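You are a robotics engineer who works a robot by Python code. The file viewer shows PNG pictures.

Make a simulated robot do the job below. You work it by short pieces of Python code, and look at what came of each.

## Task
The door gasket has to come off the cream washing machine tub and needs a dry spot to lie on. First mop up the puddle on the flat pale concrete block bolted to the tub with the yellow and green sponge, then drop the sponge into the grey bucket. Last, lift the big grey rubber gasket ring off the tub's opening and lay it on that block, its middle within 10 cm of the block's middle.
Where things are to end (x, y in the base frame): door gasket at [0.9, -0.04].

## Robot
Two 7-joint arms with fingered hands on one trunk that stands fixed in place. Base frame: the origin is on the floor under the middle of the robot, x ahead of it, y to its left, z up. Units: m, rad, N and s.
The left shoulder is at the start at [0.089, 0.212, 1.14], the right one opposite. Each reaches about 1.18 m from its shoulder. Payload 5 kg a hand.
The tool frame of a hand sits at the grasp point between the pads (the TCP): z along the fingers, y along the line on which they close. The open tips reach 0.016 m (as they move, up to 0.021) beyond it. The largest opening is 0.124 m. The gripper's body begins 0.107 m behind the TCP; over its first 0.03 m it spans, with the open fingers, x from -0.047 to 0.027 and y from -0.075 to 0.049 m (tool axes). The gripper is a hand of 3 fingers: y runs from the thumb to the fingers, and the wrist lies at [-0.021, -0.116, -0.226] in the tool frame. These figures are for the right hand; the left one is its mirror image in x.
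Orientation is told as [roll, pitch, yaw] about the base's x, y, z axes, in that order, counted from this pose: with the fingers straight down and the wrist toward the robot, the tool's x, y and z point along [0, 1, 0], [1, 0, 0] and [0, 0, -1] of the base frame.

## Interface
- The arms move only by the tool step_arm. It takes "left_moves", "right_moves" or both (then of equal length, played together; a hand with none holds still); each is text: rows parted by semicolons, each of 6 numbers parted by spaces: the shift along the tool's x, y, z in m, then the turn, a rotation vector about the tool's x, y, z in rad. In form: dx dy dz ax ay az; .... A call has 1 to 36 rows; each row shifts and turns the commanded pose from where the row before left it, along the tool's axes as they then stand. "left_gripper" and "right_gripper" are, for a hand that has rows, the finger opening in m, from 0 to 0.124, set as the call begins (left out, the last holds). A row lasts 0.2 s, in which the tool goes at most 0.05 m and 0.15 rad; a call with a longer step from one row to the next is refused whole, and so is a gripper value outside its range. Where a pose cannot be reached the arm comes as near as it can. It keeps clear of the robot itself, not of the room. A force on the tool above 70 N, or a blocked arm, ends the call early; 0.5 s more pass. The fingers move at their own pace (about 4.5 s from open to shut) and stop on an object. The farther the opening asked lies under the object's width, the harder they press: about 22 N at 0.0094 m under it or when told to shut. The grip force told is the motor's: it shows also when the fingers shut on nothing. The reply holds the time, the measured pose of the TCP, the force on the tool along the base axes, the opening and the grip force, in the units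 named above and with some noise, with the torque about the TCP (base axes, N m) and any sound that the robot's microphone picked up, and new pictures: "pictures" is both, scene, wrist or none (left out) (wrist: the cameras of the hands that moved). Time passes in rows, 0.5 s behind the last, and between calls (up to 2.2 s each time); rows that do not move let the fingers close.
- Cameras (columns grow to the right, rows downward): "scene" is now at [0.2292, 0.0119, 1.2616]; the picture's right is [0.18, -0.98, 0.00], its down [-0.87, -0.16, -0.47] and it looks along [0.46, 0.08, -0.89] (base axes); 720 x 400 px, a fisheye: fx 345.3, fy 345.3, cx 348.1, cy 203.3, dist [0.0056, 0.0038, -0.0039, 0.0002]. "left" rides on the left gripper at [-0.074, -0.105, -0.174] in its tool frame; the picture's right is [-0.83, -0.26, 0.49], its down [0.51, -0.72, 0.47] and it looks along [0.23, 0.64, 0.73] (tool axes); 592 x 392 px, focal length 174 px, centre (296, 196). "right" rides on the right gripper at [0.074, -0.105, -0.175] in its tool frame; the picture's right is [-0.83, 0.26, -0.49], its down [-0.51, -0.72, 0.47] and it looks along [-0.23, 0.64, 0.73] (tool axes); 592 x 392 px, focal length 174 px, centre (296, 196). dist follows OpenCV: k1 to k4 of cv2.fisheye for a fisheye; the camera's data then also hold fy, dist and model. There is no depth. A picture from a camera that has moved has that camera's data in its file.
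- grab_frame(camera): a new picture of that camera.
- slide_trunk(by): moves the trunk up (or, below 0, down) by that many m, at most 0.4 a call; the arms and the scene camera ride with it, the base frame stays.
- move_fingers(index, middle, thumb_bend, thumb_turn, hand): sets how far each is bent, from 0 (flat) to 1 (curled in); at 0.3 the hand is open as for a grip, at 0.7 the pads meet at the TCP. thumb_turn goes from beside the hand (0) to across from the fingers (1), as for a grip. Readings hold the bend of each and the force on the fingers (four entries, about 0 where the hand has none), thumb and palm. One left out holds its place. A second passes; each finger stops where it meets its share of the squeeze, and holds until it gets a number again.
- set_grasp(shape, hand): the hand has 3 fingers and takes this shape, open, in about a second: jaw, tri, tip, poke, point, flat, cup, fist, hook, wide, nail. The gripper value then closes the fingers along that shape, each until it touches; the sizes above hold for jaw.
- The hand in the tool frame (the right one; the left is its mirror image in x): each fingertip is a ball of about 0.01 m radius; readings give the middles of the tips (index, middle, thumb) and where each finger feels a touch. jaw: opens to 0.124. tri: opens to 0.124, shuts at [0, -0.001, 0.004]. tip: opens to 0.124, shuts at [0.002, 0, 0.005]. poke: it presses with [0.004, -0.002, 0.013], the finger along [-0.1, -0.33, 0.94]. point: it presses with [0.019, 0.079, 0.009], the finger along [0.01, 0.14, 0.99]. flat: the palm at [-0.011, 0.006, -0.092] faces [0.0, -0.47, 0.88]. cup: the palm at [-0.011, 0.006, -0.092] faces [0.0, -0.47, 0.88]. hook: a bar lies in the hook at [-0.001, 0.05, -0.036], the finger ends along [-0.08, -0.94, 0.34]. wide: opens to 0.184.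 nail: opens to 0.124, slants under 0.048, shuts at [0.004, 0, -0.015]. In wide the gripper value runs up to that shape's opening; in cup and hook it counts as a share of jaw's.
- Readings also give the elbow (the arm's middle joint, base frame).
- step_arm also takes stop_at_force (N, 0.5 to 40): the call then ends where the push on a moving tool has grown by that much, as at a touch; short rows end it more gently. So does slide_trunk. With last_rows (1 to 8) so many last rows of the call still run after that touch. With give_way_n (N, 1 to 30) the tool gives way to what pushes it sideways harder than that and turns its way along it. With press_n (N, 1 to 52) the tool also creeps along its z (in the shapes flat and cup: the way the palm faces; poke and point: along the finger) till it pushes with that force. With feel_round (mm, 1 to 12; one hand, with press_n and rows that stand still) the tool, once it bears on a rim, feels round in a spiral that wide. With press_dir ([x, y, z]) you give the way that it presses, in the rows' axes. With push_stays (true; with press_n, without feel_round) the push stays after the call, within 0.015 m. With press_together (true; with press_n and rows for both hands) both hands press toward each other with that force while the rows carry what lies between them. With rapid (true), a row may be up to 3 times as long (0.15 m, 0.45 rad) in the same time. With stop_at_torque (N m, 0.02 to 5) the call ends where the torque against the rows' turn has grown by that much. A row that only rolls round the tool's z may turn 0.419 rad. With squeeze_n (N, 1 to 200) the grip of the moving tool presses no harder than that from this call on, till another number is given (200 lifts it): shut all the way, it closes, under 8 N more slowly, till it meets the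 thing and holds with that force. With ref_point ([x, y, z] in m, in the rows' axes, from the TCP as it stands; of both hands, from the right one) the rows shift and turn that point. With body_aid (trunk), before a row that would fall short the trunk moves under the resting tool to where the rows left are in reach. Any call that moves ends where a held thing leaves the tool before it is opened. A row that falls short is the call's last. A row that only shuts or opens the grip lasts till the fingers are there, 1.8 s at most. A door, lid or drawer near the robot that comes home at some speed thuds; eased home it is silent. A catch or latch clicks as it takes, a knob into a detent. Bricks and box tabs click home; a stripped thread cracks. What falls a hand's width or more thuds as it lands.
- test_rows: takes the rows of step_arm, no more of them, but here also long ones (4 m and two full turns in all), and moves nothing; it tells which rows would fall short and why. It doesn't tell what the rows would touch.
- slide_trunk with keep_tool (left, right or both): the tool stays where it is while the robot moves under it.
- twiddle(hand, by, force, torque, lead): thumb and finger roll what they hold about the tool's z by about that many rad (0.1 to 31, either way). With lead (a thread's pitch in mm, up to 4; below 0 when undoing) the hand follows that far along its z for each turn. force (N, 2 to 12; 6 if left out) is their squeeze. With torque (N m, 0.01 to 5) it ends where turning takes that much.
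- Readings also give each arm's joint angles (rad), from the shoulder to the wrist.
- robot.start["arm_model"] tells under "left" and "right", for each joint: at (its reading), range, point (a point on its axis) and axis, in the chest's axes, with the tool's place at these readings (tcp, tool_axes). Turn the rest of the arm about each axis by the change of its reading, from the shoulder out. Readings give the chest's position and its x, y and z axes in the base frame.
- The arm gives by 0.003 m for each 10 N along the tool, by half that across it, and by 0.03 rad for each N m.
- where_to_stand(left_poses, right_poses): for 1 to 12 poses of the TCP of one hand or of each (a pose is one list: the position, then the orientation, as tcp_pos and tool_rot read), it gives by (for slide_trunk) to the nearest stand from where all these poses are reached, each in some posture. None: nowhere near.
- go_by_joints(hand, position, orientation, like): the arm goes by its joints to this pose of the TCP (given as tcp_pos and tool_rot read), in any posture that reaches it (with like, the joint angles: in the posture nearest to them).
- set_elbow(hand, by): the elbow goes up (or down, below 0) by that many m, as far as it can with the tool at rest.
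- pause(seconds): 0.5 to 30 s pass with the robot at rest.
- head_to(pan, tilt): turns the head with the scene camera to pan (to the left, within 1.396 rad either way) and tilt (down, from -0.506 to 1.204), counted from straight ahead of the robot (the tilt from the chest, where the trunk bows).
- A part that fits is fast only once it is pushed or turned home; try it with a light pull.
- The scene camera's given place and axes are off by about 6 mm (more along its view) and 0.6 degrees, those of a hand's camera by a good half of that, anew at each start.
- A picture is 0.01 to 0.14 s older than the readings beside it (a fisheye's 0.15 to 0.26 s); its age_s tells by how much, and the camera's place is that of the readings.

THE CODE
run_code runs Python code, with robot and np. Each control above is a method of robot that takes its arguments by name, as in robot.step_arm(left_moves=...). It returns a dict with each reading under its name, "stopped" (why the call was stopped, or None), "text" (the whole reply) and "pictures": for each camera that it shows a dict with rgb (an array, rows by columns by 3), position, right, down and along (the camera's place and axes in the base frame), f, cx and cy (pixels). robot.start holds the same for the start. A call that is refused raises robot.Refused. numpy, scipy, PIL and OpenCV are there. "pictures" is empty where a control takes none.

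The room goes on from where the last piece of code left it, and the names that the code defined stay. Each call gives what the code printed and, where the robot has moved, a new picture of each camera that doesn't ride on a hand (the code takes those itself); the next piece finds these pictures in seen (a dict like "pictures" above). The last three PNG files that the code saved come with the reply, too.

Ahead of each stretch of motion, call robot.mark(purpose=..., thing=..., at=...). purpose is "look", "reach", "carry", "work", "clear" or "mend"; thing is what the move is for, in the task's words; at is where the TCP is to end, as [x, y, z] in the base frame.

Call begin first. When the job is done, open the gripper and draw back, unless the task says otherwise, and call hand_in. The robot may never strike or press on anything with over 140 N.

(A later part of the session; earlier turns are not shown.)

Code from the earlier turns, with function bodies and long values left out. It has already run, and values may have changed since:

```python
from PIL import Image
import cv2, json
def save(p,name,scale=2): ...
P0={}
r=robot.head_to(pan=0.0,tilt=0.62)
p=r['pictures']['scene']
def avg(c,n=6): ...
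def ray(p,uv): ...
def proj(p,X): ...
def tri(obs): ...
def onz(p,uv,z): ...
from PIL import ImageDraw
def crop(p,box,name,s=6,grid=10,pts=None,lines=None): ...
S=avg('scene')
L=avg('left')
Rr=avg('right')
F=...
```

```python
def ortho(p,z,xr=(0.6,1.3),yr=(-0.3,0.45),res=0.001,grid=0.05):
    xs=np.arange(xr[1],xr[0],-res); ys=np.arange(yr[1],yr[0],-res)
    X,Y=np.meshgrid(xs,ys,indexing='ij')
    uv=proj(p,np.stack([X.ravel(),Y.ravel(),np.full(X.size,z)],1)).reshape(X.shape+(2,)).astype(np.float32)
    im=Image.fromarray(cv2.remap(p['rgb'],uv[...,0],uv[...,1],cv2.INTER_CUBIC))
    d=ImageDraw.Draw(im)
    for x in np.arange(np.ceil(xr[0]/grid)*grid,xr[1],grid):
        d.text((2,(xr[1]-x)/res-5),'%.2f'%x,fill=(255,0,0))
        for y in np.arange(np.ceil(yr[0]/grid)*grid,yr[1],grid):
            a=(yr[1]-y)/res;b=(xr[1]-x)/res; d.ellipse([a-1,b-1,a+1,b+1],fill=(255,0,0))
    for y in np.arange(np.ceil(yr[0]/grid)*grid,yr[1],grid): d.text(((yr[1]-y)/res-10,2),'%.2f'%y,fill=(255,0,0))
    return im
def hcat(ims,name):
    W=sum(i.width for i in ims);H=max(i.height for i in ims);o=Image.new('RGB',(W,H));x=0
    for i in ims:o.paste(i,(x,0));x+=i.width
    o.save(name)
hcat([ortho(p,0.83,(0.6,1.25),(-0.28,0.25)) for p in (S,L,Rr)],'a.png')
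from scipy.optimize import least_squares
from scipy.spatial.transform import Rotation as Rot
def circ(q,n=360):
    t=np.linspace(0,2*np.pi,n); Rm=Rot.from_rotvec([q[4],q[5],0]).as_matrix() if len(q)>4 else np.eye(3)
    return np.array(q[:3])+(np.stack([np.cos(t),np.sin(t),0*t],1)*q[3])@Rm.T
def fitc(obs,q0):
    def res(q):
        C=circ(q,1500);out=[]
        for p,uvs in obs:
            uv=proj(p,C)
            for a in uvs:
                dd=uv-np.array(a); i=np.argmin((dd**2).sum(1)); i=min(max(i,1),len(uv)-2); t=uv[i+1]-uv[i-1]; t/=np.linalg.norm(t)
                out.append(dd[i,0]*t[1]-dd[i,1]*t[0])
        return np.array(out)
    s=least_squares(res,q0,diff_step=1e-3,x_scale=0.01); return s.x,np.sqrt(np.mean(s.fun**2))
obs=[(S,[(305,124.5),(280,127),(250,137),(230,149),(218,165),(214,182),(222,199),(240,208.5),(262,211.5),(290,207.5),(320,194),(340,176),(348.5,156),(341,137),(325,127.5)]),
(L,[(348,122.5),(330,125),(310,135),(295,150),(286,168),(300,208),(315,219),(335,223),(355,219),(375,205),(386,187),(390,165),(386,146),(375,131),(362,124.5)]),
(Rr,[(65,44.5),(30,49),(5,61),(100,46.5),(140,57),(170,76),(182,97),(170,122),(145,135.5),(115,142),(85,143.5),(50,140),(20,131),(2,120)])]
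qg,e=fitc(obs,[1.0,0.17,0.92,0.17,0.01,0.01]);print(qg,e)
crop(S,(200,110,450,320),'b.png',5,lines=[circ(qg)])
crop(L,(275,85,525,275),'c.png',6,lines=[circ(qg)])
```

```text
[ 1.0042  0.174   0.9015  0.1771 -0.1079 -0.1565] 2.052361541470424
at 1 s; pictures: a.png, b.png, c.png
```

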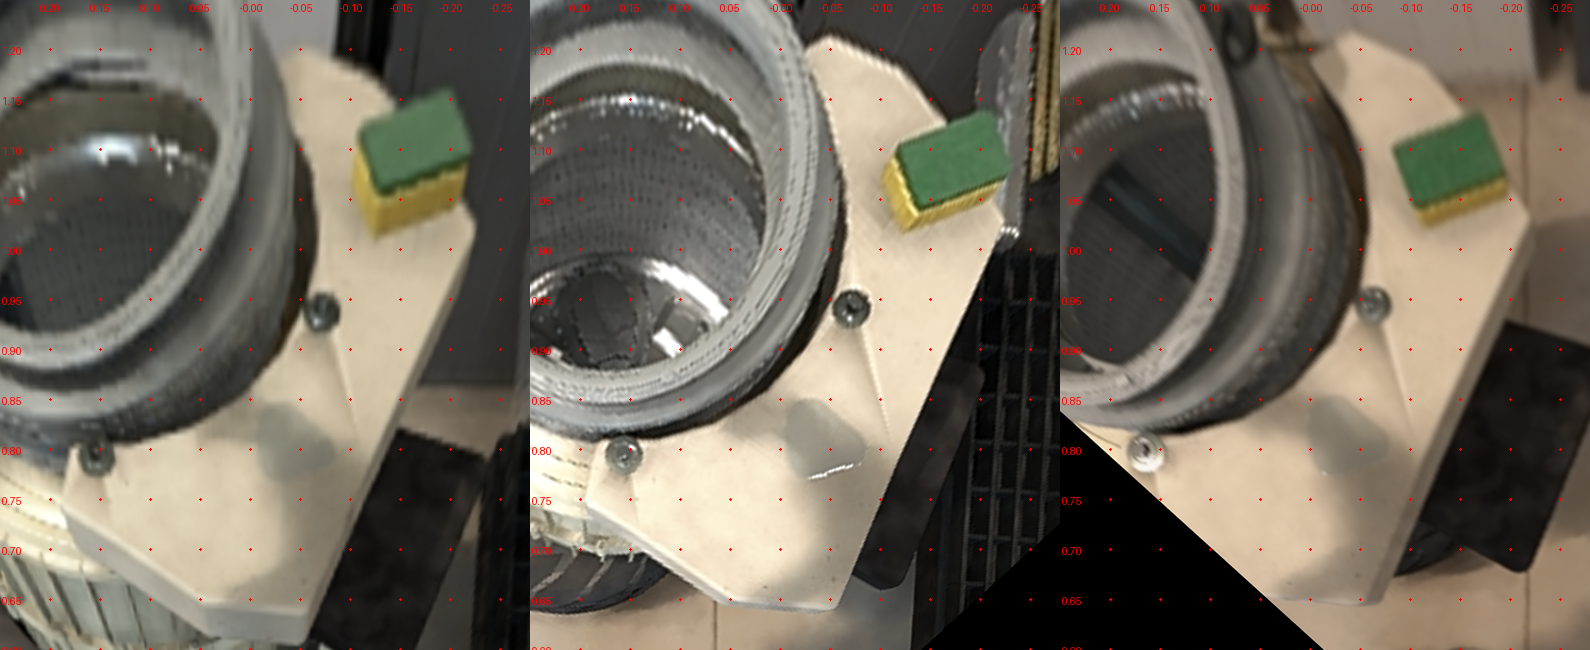

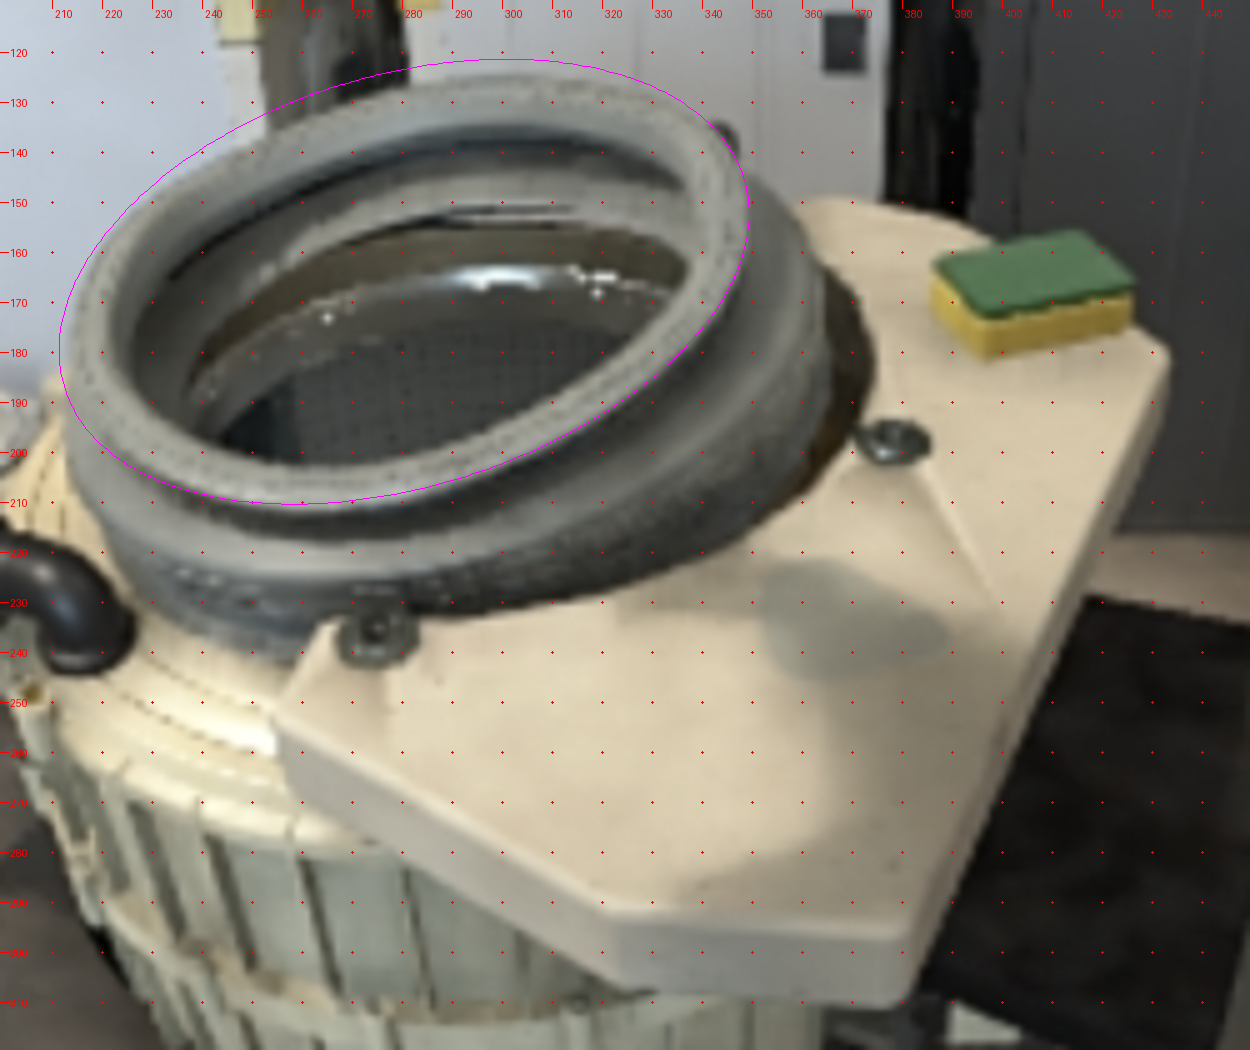

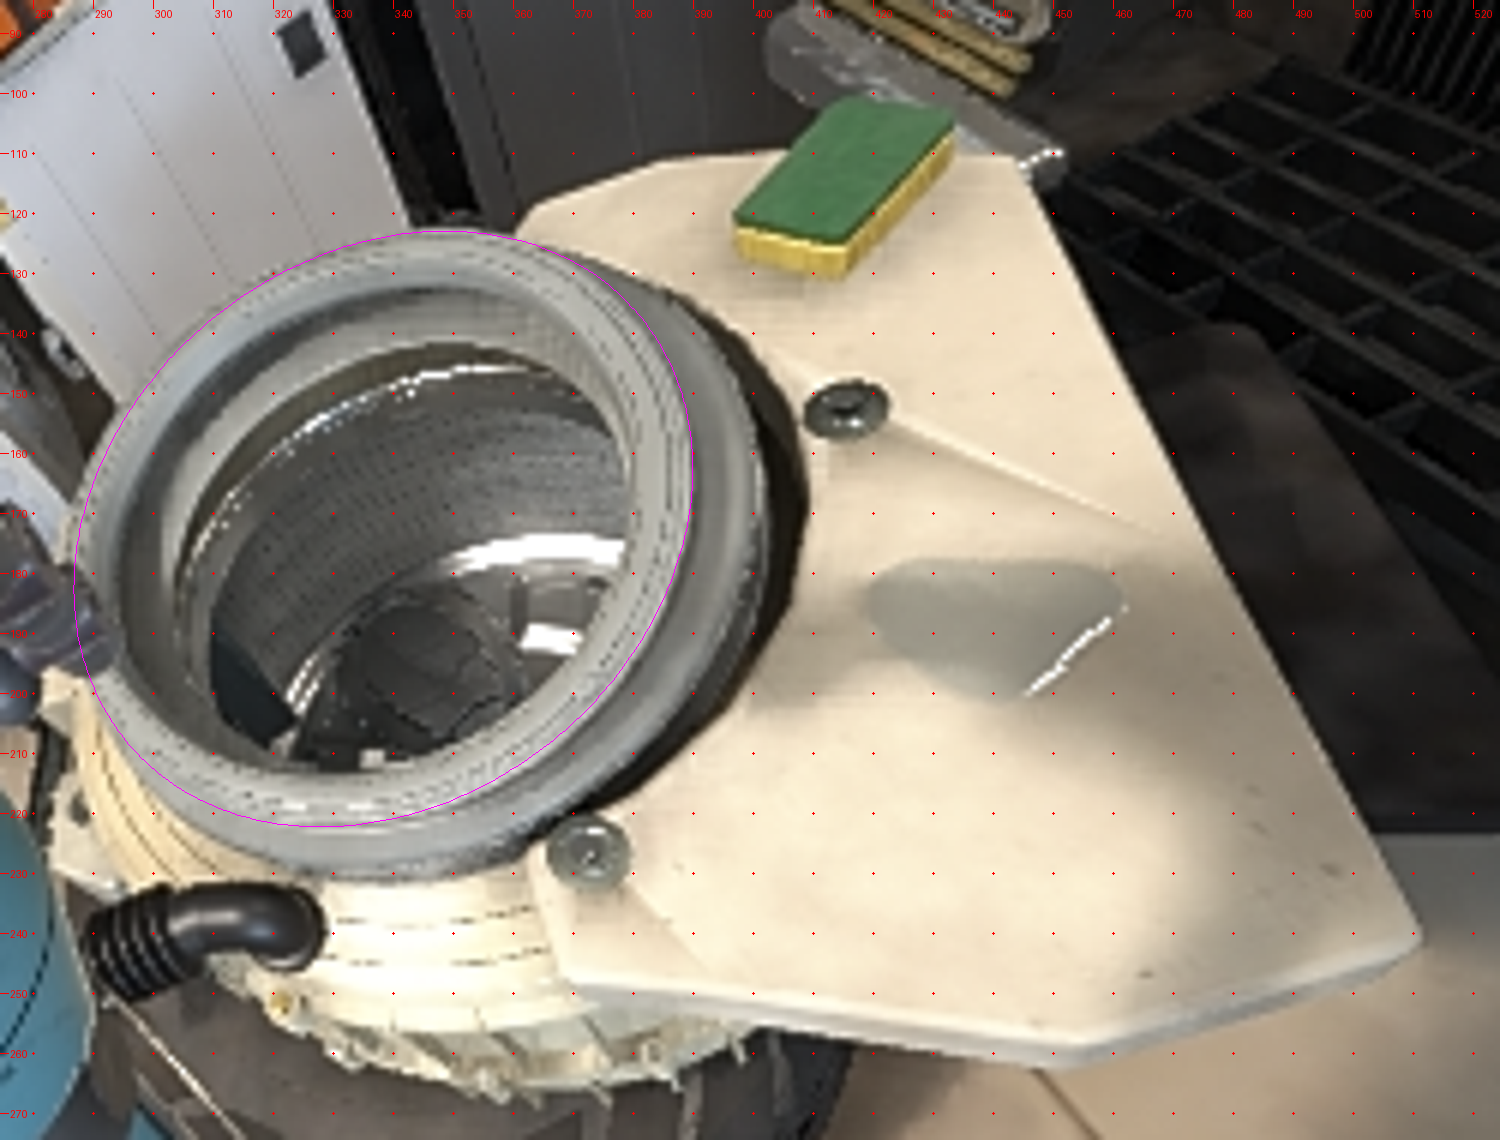

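```python
S0=P0['scene']
crop(S0,(250,250,370,370),'a.png',7)
crop(L,(395,305,525,392),'b.png',7)
obs=[(S0,[(310,263.5),(285,270),(268,289),(263,312),(273,339),(292,353),(312,357),(335,349),(353,326),(358.5,300),(348,277),(330,266.5)]),
(L,[(440,323.5),(420,329),(410,347),(413,370),(423,390),(465,331),(485,346),(500,366),(511,388)]),
(Rr,[(5,296.5),(25,298),(42,304),(53,319),(52,338),(38,361),(18,381)])]
qb,e=fitc(obs,[0.47,0.14,0.27,0.14]);print('bucket',qb,e)
print('headlight',tri([(S,(484,158)),(L,(428,56))]))
print('hoodcorner',tri([(S,(485,103)),(L,(414,11))]))
print('hood spot',tri([(S,(572.3,175.3)),(S0,(640,60.7))]))
R0=np.array([[0,1,0],[1,0,0],[0,0,-1.]]).T
def Rm(rpy): return Rot.from_euler('xyz',rpy).as_matrix()@R0
def rpy_of(R): return Rot.from_matrix(R@R0.T).as_euler('xyz')
last=r
def pose(h,rr=None):
    rr=rr or last
    return np.array(rr[h+'_tcp_pos'],float),Rm(rr[h+'_tool_rot'])
def rows_from(p0,R0_,poses):
    out=[];p,R=p0,R0_
    for q,Q in poses:
        d=R.T@(np.array(q)-p); a=Rot.from_matrix(R.T@Q).as_rotvec()
        out.append(' '.join('%.5f'%x for x in np.r_[d,a])); p,R=np.array(q),Q
    return '; '.join(out)
from scipy.interpolate import BSpline
from scipy.spatial.transform import Slerp
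def path(p0,Ra,ctrl,Rb,vmax=0.04,amax=0.12,n=None,rot_span=(0,1),ramp=0.25):
    # smooth B-spline through control polygon, trapezoid speed
    C=np.array([p0]+list(ctrl),float);k=min(3,len(C)-1)
    t=np.r_[[0]*k,np.linspace(0,1,len(C)-k+1),[1]*k]
    u=np.linspace(0,1,600);X=BSpline(t,C,k)(u);s=np.r_[0,np.cumsum(np.linalg.norm(np.diff(X,axis=0),axis=1))]
    ang=Rot.from_matrix(Ra.T@Rb).magnitude()/(rot_span[1]-rot_span[0])
    if n is None: n=max(2,int(np.ceil(max(s[-1]/vmax,ang/amax)/(1-ramp))))
    tt=np.linspace(0,1,1001);v=np.minimum(1,np.minimum(tt,1-tt)/ramp);c=np.cumsum(v);c=(c-c[0])/(c[-1]-c[0])
    f=np.interp(np.arange(1,n+1)/n,tt,c);sl=Slerp([0,1],Rot.from_matrix([Ra,Rb]))
    return [(np.array([np.interp(a*s[-1],s,X[:,i]) for i in range(3)]),sl(np.clip((a-rot_span[0])/(rot_span[1]-rot_span[0]),0,1)).as_matrix()) for a in f]
def show(rr,hs=('right',)):
    global last; last=rr
    print('t',rr.get('t'),'stopped',rr['stopped'])
    for h in hs:
        for k in rr:
            if k.startswith(h+'_'): print(' ',k,rr[k])
    for k in rr:
        if not k.startswith(('left_','right_')) and k not in('text','pictures','t','stopped','chest axes','head pan, tilt'): print(' ',k,rr[k])
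p,R=pose('right')
Rs=Rm([0,0,0.34])
ps=path(p,R,[(1.0,-0.19,1.12),(1.058,-0.15,0.95)],Rs)
print(len(ps))
print(robot.test_rows(right_moves=rows_from(p,R,ps+[((1.058,-0.15,0.857),Rs),((1.058,-0.15,0.9),Rs),((0.81,-0.04,0.86),Rs),((0.6,0.05,0.95),Rs),((0.48,0.14,0.7),Rs),((0.48,0.14,0.4),Rs)]))['text'])
```

```text
bucket [0.3891 0.1603 0.2469 0.1429] 1.4247415246263353
headlight (array([ 1.6683, -0.6605,  0.5732]), [[1.1, -1.7], [-0.7, 2.1]])
hoodcorner (array([ 1.7723, -0.652 ,  0.8067]), [[-0.3, 0.5], [0.2, -0.8]])
hood spot (array([ 1.0051, -0.6521,  0.8667]), [[0.1, 0.0], [-0.1, -0.1]])
16
right hand would fall short: row 11, 12, 13, 14, 15, 16, 17, 18, 19, 21, 22 (row 11: joint 2 at its end (1 is at the shoulder); short by 0.013 m and 0.017 rad; another posture of the arm reaches the last pose; with body_aid the robot looks for a place from which the rows are in reach)
right fingertips at the last pose, as now bent (base frame): [[0.545, 0.172, 0.396], [0.554, 0.148, 0.395], [0.413, 0.116, 0.398]]
at 1 s; pictures: scene, a.png, b.png
```

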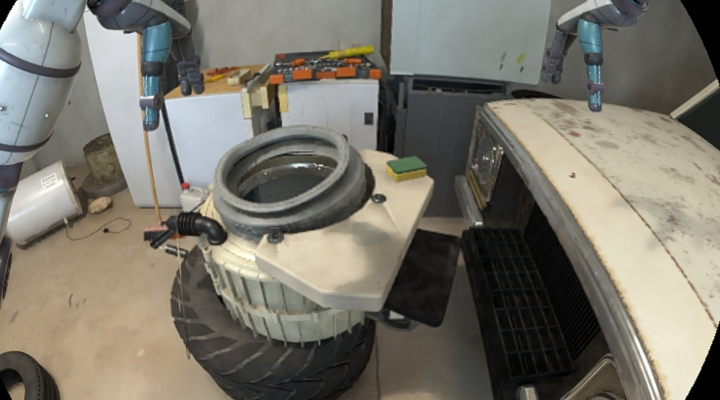

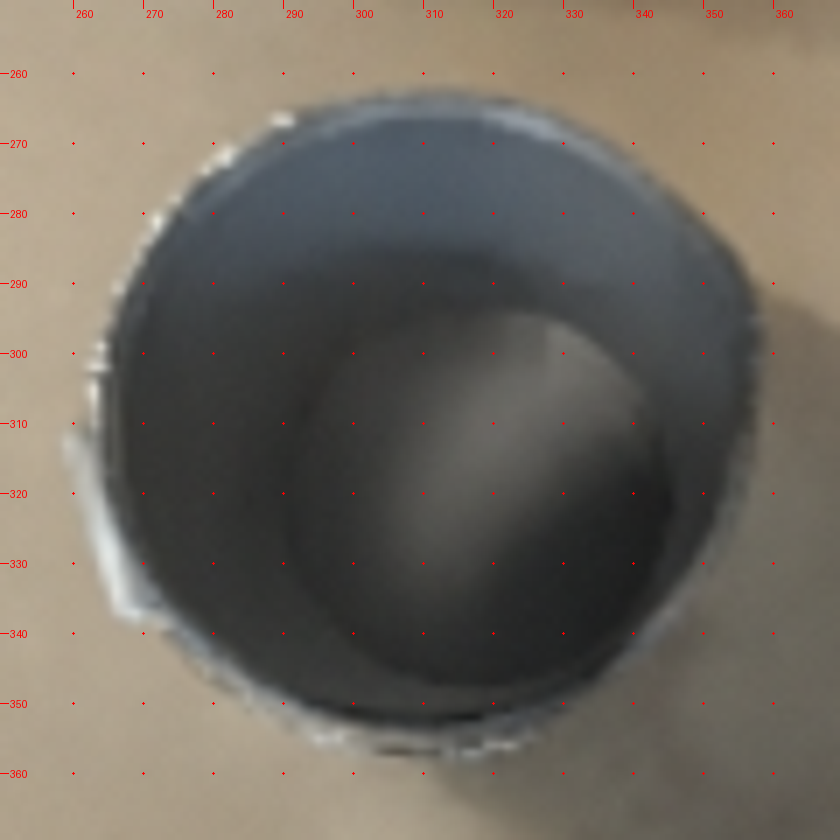

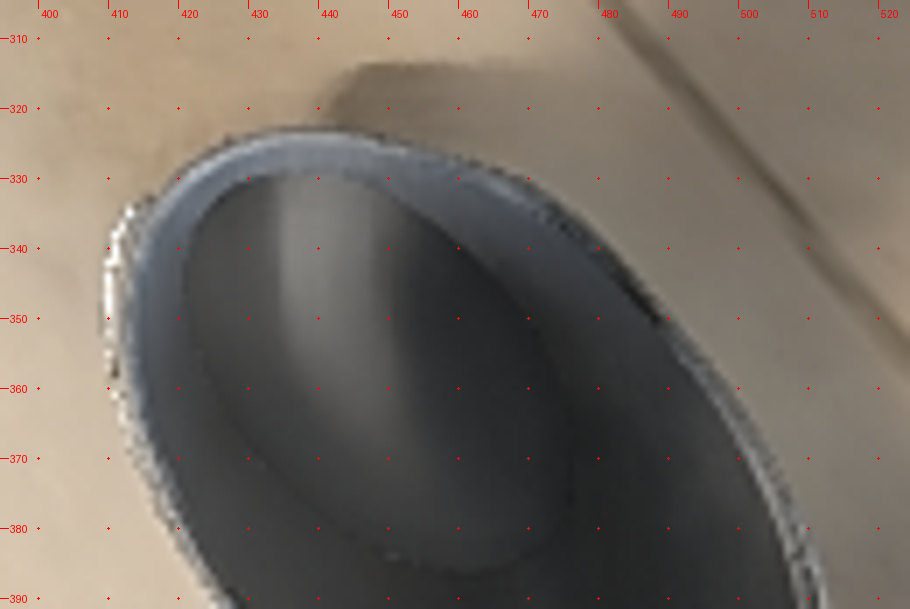

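```python
AM=robot.start['arm_model']
def fk(h,q,rr=None):
    rr=rr or last
    m=AM[h];Rr_=np.eye(3);t=np.zeros(3);pts=[]
    for i in range(7):
        pt=np.array(m['point'][i]);ax=np.array(m['axis'][i]);ax/=np.linalg.norm(ax)
        pts.append(Rr_@pt+t)
        Ri=Rot.from_rotvec(ax*(q[i]-m['at'][i])).as_matrix()
        t=t+Rr_@(pt-Ri@pt);Rr_=Rr_@Ri
    C=np.array(rr['chest axes']).T;c=np.array(rr['chest position'])
    return C@(Rr_@np.array(m['tcp'])+t)+c, C@Rr_@np.array(m['tool_axes']).T, np.array(pts)@C.T+c
def ik(h,p,R,q0,rr=None,w=0.003):
    rg=np.array(AM[h]['range']);q0=np.clip(q0,rg[:,0]+.011,rg[:,1]-.011)
    def f(q):
        a,B,_=fk(h,q,rr);return np.r_[a-p,0.3*Rot.from_matrix(B@R.T).as_rotvec(),w*(q-q0)]
    s=least_squares(f,q0,bounds=(rg[:,0]+.01,rg[:,1]-.01));return s.x,np.linalg.norm(s.fun[:6])
print(fk('right',last['right_joint angles']))
rng=np.random.default_rng(0)
for i in range(16):
    rg=np.array(AM['right']['range']);q,e=ik('right',np.array([1.058,-0.15,0.95]),Rs,rng.uniform(rg[:,0],rg[:,1]))
    if e<0.004: print(q.round(2),round(e,4),fk('right',q)[2][3])
print(robot.where_to_stand(right_poses=[[1.058,-0.15,0.857,0,0,0.34],[1.058,-0.15,0.95,0,0,0.34],[0.81,-0.04,0.857,0,0,0.34],[0.39,0.16,0.35,0,0,0.7]])['text'])
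for tgt in [(1.058,-0.15,0.95),(1.058,-0.15,0.857)]:
    print(robot.test_rows(right_moves=rows_from(p,R,[(tgt,Rs)]))['text'])
```

```text
(array([ 0.7521, -0.3598,  1.1875]), array([[ 0.0003,  1.    ,  0.0015],
       [ 1.    , -0.0003,  0.0005],
       [ 0.0006,  0.0015, -1.    ]]), array([[ 0.0889, -0.1285,  1.141 ],
       [ 0.0889, -0.2122,  1.141 ],
       [ 0.1252, -0.3282,  1.2173],
       [ 0.2433, -0.5859,  1.3992],
       [ 0.3798, -0.5378,  1.4168],
       [ 0.636 , -0.3812,  1.4128],
       [ 0.6691, -0.3812,  1.3689]]))
[ 2.53 -0.24  2.56  0.85 -1.96 -0.77 -0.89] 0.0002 [ 0.5364 -0.1182  1.2861]
[ 2.35 -0.38  1.96  0.85 -1.41 -1.01 -0.93] 0.0002 [ 0.539  -0.0636  1.2146]
[ 1.79  0.04 -0.1   0.85 -2.85  1.43  2.89] 0.0001 [ 0.5482 -0.2265  1.0031]
[ 2.2   0.41 -1.58  0.87 -1.64  0.96 -2.99] 0.0024 [ 0.5415 -0.3701  1.1598]
[ 2.22  0.41 -1.63  0.87 -1.6   0.94 -2.99] 0.0023 [ 0.5413 -0.3698  1.167 ]
[ 1.81  0.12 -0.3   0.85  0.47 -1.39 -0.17] 0.0002 [ 0.5481 -0.2601  1.0105]
[ 1.88  0.27 -0.7   0.85  0.82 -1.29 -0.02] 0.0002 [ 0.5468 -0.3162  1.0428]
[ 1.81  0.14 -0.35  0.85 -2.63  1.38  2.99] 0.0004 [ 0.548  -0.2674  1.0132]
[ 2.32 -0.39  1.89  0.85  1.79  1.04  2.22] 0.0005 [ 0.5398 -0.0611  1.2042]
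by: -0.2
right hand would fall short: row 1 (row 1: joint 2 at its end (1 is at the shoulder); short by 0.078 m and 0.052 rad; another posture of the arm reaches the last pose; with body_aid the robot looks for a place from which the rows are in reach)
right fingertips at the last pose, as now bent (base frame): [[1.123, -0.119, 0.946], [1.132, -0.142, 0.945], [0.991, -0.175, 0.948]]
right hand would fall short: row 1 (row 1: joint 2 at its end (1 is at the shoulder); short by 0.084 m and 0.052 rad; another posture of the arm reaches the last pose; with body_aid the robot looks for a place from which the rows are in reach)
right fingertips at the last pose, as now bent (base frame): [[1.123, -0.119, 0.853], [1.132, -0.142, 0.852], [0.991, -0.175, 0.855]]
at 1 s; pictures: scene
```

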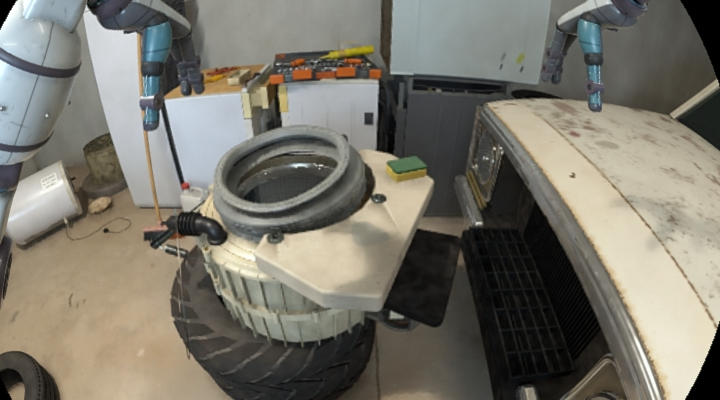

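```python
q0=np.array(last['right_joint angles'])
for tgt,like in [((1.05,-0.153,0.97),[2.2,0.41,-1.58,0.87,1.5,-0.96,0.15]),((1.05,-0.153,0.97),[2.45,0.3,-2.2,0.87,2.1,-0.8,0.15]),((1.05,-0.153,0.97),[1.95,0.35,-1.0,0.87,1.0,-1.2,0.0])]:
    tgt=np.array(tgt)
    q1,e=ik('right',tgt,Rs,np.array(like));print(q1,e)
    for a in np.linspace(0,1,9):
        t,Rq,pts=fk('right',q0+(q1-q0)*a);u=(tgt-p)/np.linalg.norm(tgt-p);s_=np.clip((t-p)@u,0,np.linalg.norm(tgt-p))
        print(round(a,2),t,'dev',round(np.linalg.norm(t-p-s_*u),3),rpy_of(Rq).round(2),'elbow',pts[3])
```

```text
[ 2.2194  0.4283 -1.5741  0.8942  1.5106 -0.9861  0.1521] 1.827882791597159e-06
0.0 [ 0.7521 -0.3598  1.1875] dev 0.002 [ 0. -0. -0.] elbow [ 0.2433 -0.5859  1.3992]
0.12 [ 0.7286 -0.5558  1.1876] dev 0.198 [ 0.13 -0.06 -0.25] elbow [ 0.1587 -0.6461  1.3335]
0.25 [ 0.6994 -0.6839  1.1127] dev 0.337 [ 0.3  -0.04 -0.42] elbow [ 0.1176 -0.6817  1.2357]
0.38 [ 0.7076 -0.7203  0.9949] dev 0.411 [ 0.44  0.04 -0.46] elbow [ 0.1299 -0.6901  1.1308]
0.5 [ 0.764  -0.6662  0.8849] dev 0.43 [ 0.54  0.11 -0.38] elbow [ 0.1923 -0.6709  1.0459]
0.62 [ 0.8488 -0.5461  0.8223] dev 0.387 [ 0.57  0.14 -0.22] elbow [ 0.2887 -0.6259  1.0027]
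0.75 [ 0.933  -0.3978  0.8198] dev 0.284 [ 0.5   0.11 -0.02] elbow [ 0.3949 -0.5586  1.0123]
0.88 [ 1.0004 -0.2589  0.8709] dev 0.149 [0.31 0.06 0.17] elbow [ 0.485  -0.4741  1.0726]
1.0 [ 1.05  -0.153  0.97 ] dev 0.0 [0.   0.   0.34] elbow [ 0.5381 -0.3781  1.17  ]
[ 2.462   0.3557 -2.1912  0.8941  2.0741 -0.7376  0.0784] 4.8867451875163435e-06
0.0 [ 0.7521 -0.3598  1.1875] dev 0.002 [ 0. -0. -0.] elbow [ 0.2433 -0.5859  1.3992]
0.12 [ 0.7216 -0.5585  1.1639] dev 0.203 [ 0.2  -0.02 -0.27] elbow [ 0.1528 -0.6489  1.3291]
0.25 [ 0.6944 -0.6677  1.0623] dev 0.337 [ 0.42  0.05 -0.41] elbow [ 0.1138 -0.6842  1.2234]
0.38 [ 0.7138 -0.6663  0.9286] dev 0.402 [ 0.62  0.15 -0.41] elbow [ 0.1371 -0.6888  1.1145]
0.5 [ 0.7782 -0.5693  0.8215] dev 0.409 [ 0.75  0.22 -0.28] elbow [ 0.2148 -0.6631  1.0359]
0.62 [ 0.8563 -0.4219  0.7729] dev 0.347 [ 0.77  0.22 -0.1 ] elbow [ 0.3231 -0.6104  1.0114]
0.75 [ 0.9246 -0.28    0.7817] dev 0.254 [0.65 0.18 0.09] elbow [ 0.4303 -0.5364  1.0488]
0.88 [ 0.9861 -0.1864  0.8418] dev 0.147 [0.39 0.1  0.24] elbow [ 0.5068 -0.4479  1.1388]
1.0 [ 1.05  -0.153  0.97 ] dev 0.0 [-0.    0.    0.34] elbow [ 0.5324 -0.3512  1.2599]
[ 1.9764  0.3572 -0.9575  0.8943  1.0337 -1.2293  0.0687] 4.151401299952473e-06
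0.0 [ 0.7521 -0.3598  1.1875] dev 0.002 [ 0. -0. -0.] elbow [ 0.2433 -0.5859  1.3992]
0.12 [ 0.733  -0.5548  1.2057] dev 0.197 [ 0.09 -0.1  -0.23] elbow [ 0.1631 -0.6468  1.33  ]
0.25 [ 0.7018 -0.6958  1.1491] dev 0.342 [ 0.2  -0.11 -0.4 ] elbow [ 0.1223 -0.6823  1.2307]
0.38 [ 0.701  -0.757   1.0419] dev 0.426 [ 0.31 -0.05 -0.47] elbow [ 0.1304 -0.6898  1.1229]
0.5 [ 0.7483 -0.7316  0.9287] dev 0.452 [ 0.39  0.02 -0.43] elbow [ 0.1858 -0.6688  1.0301]
0.62 [ 0.8331 -0.6315  0.8522] dev 0.428 [ 0.42  0.06 -0.29] elbow [ 0.2761 -0.6206  0.9726]
0.75 [ 0.9275 -0.4823  0.8355] dev 0.331 [ 0.38  0.07 -0.1 ] elbow [ 0.3811 -0.5484  0.9627]
0.88 [ 1.0047 -0.3143  0.879 ] dev 0.179 [0.24 0.03 0.13] elbow [ 0.4774 -0.4569  1.0017]
1.0 [ 1.05  -0.153  0.97 ] dev 0.0 [-0.    0.    0.34] elbow [ 0.5438 -0.3519  1.0801]
at 1 s; pictures: none, as the robot has not moved
```

```python
for z,n in [(0.9,'a.png'),(1.0,'b.png')]:
    hcat([ortho(pp,z,(0.0,1.3),(-1.1,-0.25),res=0.0016,grid=0.1) for pp in (S0,S,Rr)],n)
```

```text
at 1 s; pictures: a.png, b.png
```

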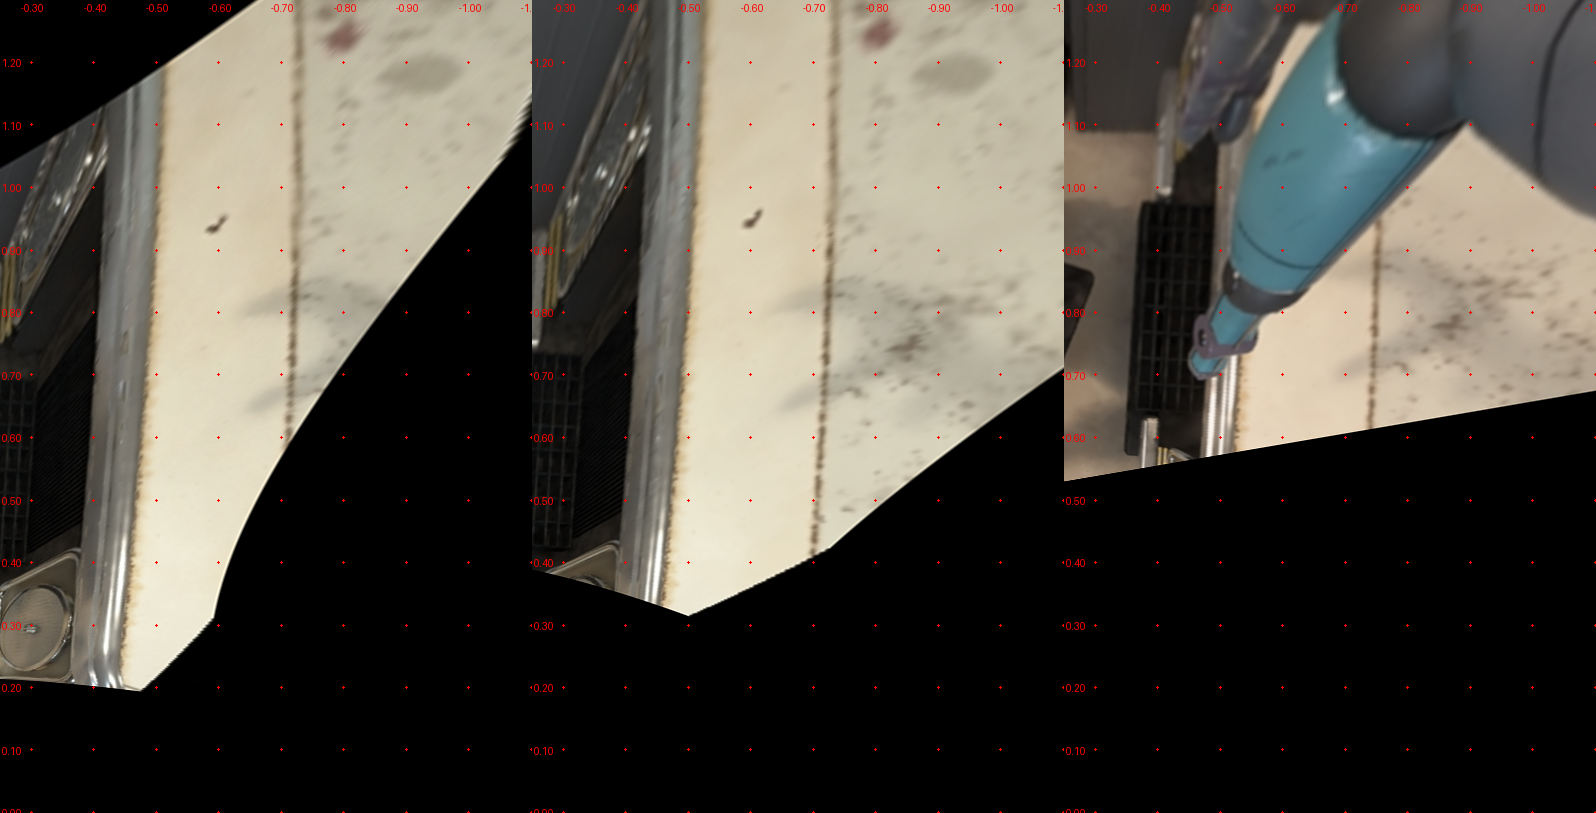

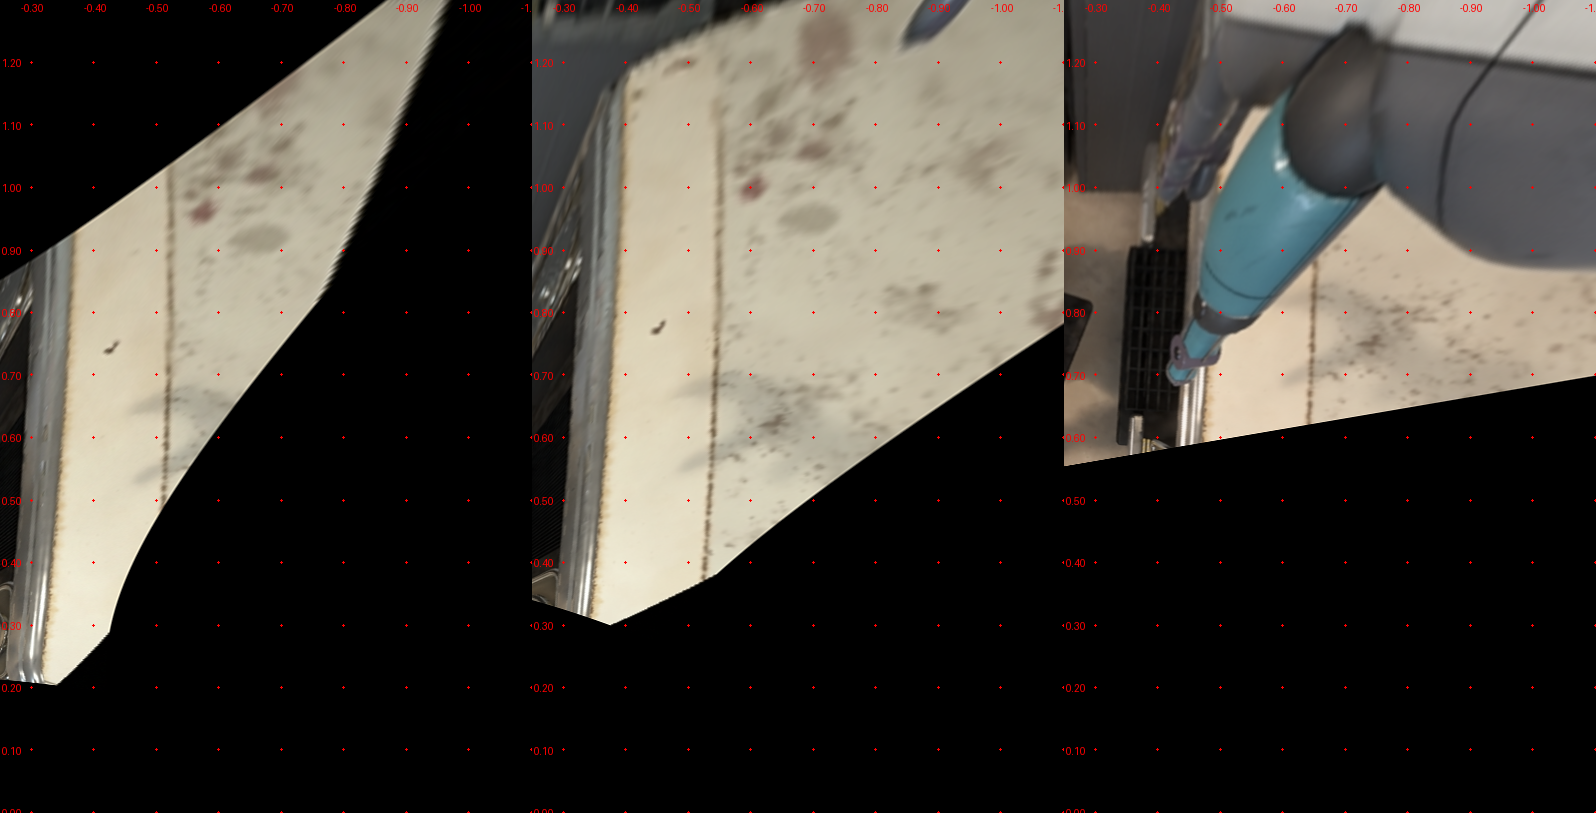

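```python
robot.mark(purpose="reach",thing="yellow and green sponge",at=[1.058,-0.15,0.858])
try:
    r=robot.go_by_joints(hand='right',position=[1.05,-0.153,1.0],orientation=[0,0,0.34],like=[2.25,0.43,-1.57,0.89,1.51,-0.99,0.15])
    show(r)
    R1=avg('right',4);save(R1,'a.png')
except robot.Refused as e: print('refused',e)
```

```text
t 9.0 stopped None
  right_tcp_pos [1.0501, -0.153, 1.0008]
  right_tool_rot [-0.001, -0.003, 0.341]
  right_ft_force [-0.9, -0.5, -0.3]
  right_moment [0.03, 0.02, -0.01]
  right_width 0.1235
  right_finger_force 0.1
  right_shape jaw
  right_bend [0.3, 0.3, 0.3, 0.97]
  right_finger forces [0.1, 0.0, 0.0, 0.0, 0.1, 0.0]
  right_fingertips [[0.009, 0.0704, 0.0044], [-0.0163, 0.0719, 0.0048], [0.0003, -0.0716, 0.0016]]
  right_joint angles [2.21, 0.421, -1.461, 0.881, 1.442, -1.063, 0.136]
  right_elbow [0.5385, -0.3764, 1.1658]
  trunk travel left (down, up) [-0.332, 0.232]
  chest position [0.0723, -0.0006, 1.1517]
at 9 s; pictures: scene, a.png
```

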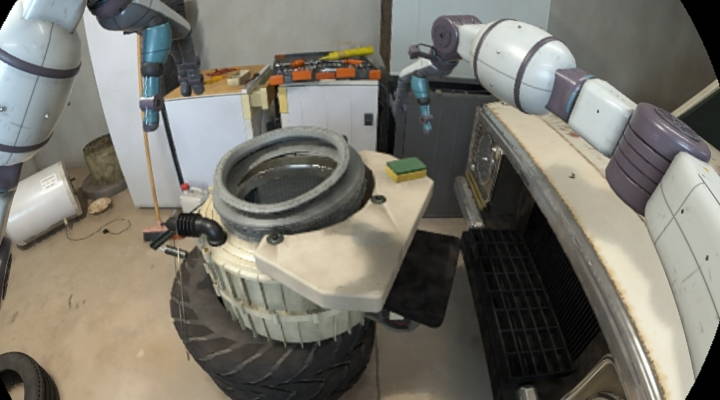

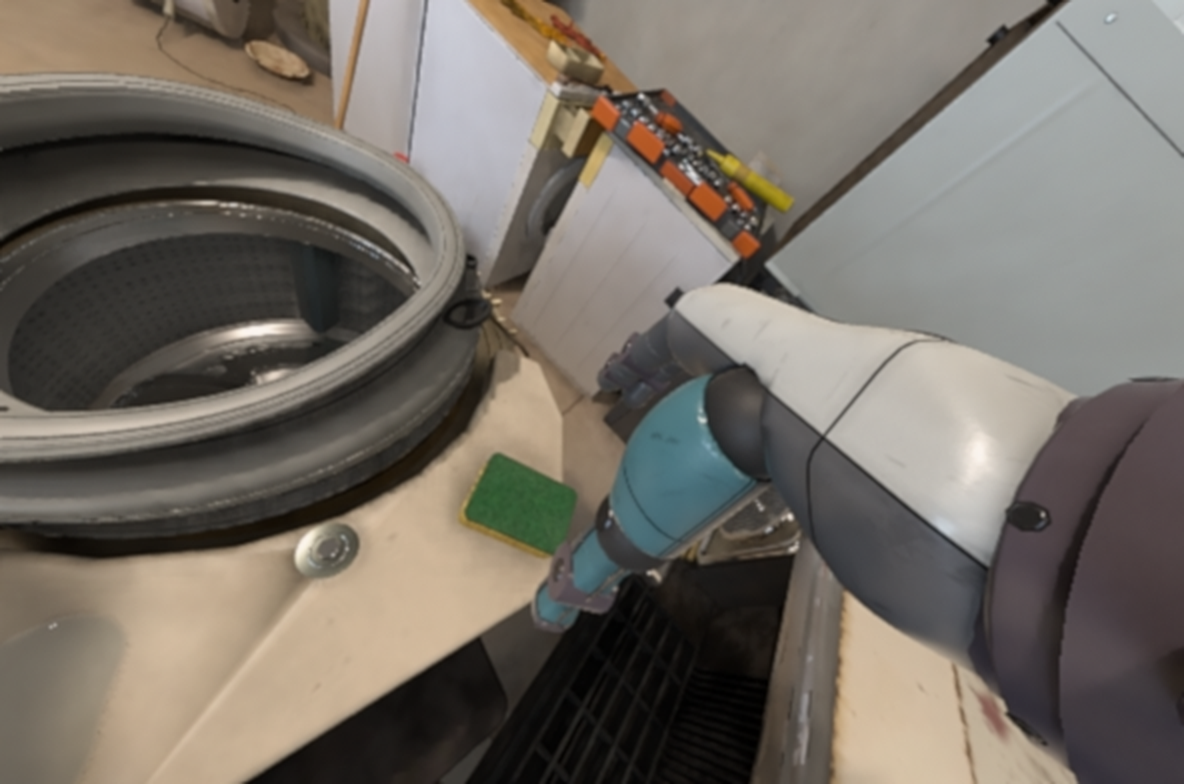

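```python
sp=np.array([tri(F[k])[0] for k in ['sp_nl','sp_nr','sp_fr','sp_fl','sp_nl']])
crop(R1,(135,205,305,305),'a.png',9,5,lines=[sp],pts=[tri(F['boltB'])[0],tri(F['sp_nl_bot'])[0]])
hcat([ortho(pp,0.862,(0.98,1.14),(-0.24,-0.06),res=0.0004,grid=0.02) for pp in (L,Rr,R1)],'b.png')
print(r['text'])
```

```text
t: 9.0
left_tcp_pos: [0.7, 0.25, 1.1672]
left_tool_rot: [0.002, -0.001, 0.0]
left_ft_force: [-0.3, -0.4, -0.2]
left_moment: [0.0, 0.01, -0.02]
left_width: 0.1235
left_finger_force: 0.0
left_shape: jaw
left_bend: [0.3, 0.3, 0.3, 0.97]
left_finger forces: [0.1, 0.0, 0.0, 0.0, 0.1, 0.1]
left_fingertips: [[-0.0089, 0.0714, 0.0041], [0.0162, 0.0709, 0.0052], [0.0001, -0.0726, 0.0021]]
left_joint angles: [1.862, 0.775, -0.553, 1.995, 1.063, -2.011, 0.77]
left_elbow: [0.4391, 0.5318, 1.0662]
right_tcp_pos: [1.0501, -0.153, 1.0008]
right_tool_rot: [-0.001, -0.003, 0.341]
right_ft_force: [-0.9, -0.5, -0.3]
right_moment: [0.03, 0.02, -0.01]
right_width: 0.1235
right_finger_force: 0.1
right_shape: jaw
right_bend: [0.3, 0.3, 0.3, 0.97]
right_finger forces: [0.1, 0.0, 0.0, 0.0, 0.1, 0.0]
right_fingertips: [[0.009, 0.0704, 0.0044], [-0.0163, 0.0719, 0.0048], [0.0003, -0.0716, 0.0016]]
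right_joint angles: [2.21, 0.421, -1.461, 0.881, 1.442, -1.063, 0.136]
right_elbow: [0.5385, -0.3764, 1.1658]
trunk travel left (down, up): [-0.332, 0.232]
chest position: [0.0723, -0.0006, 1.1517]
chest axes: [[0.8341, 0.0001, -0.5516], [0.0, 1.0, 0.0001], [0.5516, 0.0, 0.8341]]
head pan, tilt: [0.002, 0.618]
at 9 s; pictures: a.png, b.png
```

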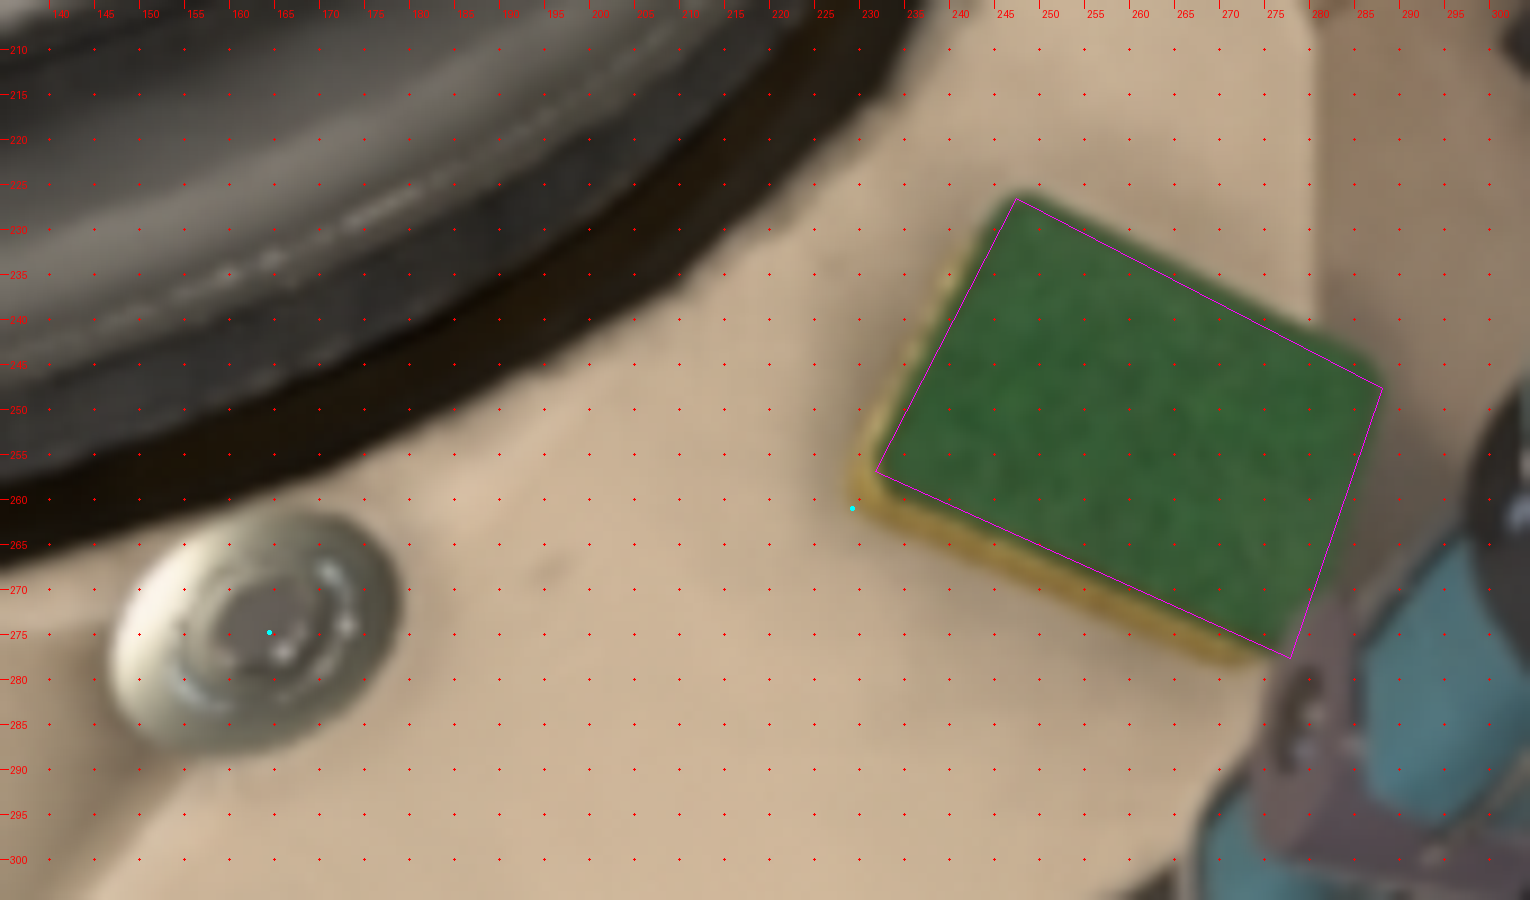

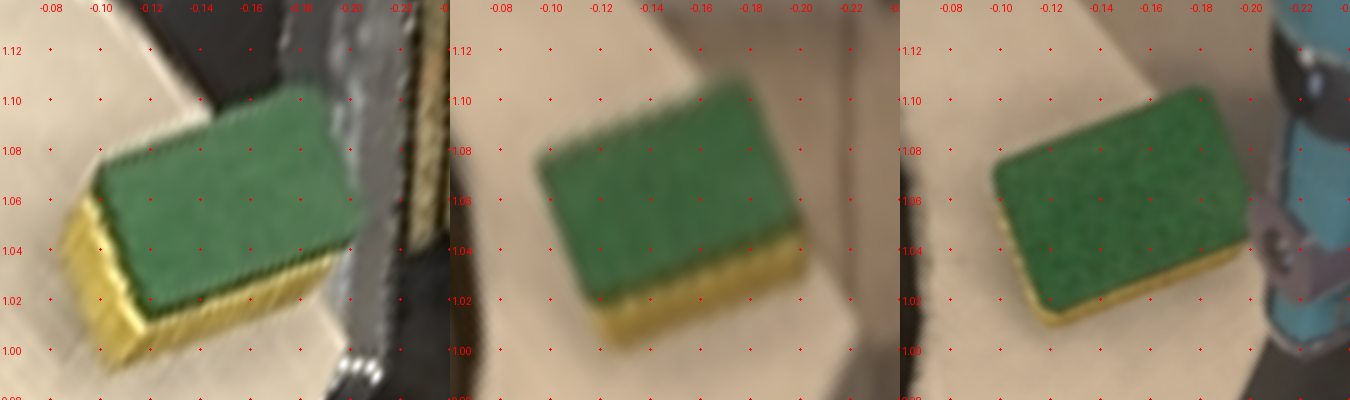

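```python
def go(h,ctrl,Rb=None,vmax=0.04,n=None,rot_span=(0,1),extra=0,quiet=False,**kw):
    p,R=pose(h); Rb=R if Rb is None else Rb
    ps=path(p,R,ctrl,Rb,vmax=vmax,n=n,rot_span=rot_span); ps=ps+[ps[-1]]*extra
    rr=robot.step_arm(**{h+'_moves':rows_from(p,R,ps)},**kw); show(rr,(h,)); return rr
Rs=Rm([0,0,0.355])
p,R=pose('right')
print(robot.test_rows(right_moves=rows_from(p,R,[((1.0595,-0.15,0.859),Rs),((1.04,-0.15,0.91),Rs),((0.81,-0.04,0.86),Rs)]))['text'])
r=go('right',[(1.0595,-0.15,0.95),(1.0595,-0.15,0.859)],Rs,vmax=0.022,right_gripper=0.092)
R2=avg('right',3);save(R2,'a.png')
S2=avg('scene',3);crop(S2,(350,110,470,220),'b.png',8)
```

```text
every row is in reach
right fingertips at the last pose, as now bent (base frame): [[0.873, -0.007, 0.856], [0.883, -0.03, 0.855], [0.742, -0.065, 0.858]]
t 11.3 stopped None
  right_tcp_pos [1.0604, -0.1508, 0.8586]
  right_tool_rot [0.0, -0.001, 0.349]
  right_ft_force [-0.3, 1.0, 1.1]
  right_moment [0.02, 0.0, 0.01]
  right_width 0.0937
  right_finger_force 0.0
  right_shape jaw
  right_bend [0.4, 0.4, 0.39, 0.99]
  right_finger forces [0.1, 0.0, 0.1, 0.1, 0.0, 0.0]
  right_fingertips [[0.008, 0.0553, 0.005], [-0.0147, 0.056, 0.0046], [-0.0002, -0.0563, 0.0035]]
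  right_joint angles [2.063, 0.391, -1.497, 0.82, 1.424, -0.897, 0.099]
  right_elbow [0.5435, -0.3584, 1.1011]
  right joints allow a turn about the tool's z of [1.396, -0.524]
  trunk travel left (down, up) [-0.332, 0.232]
  chest position [0.0722, -0.0005, 1.1517]
at 11 s; pictures: scene, a.png, b.png
```

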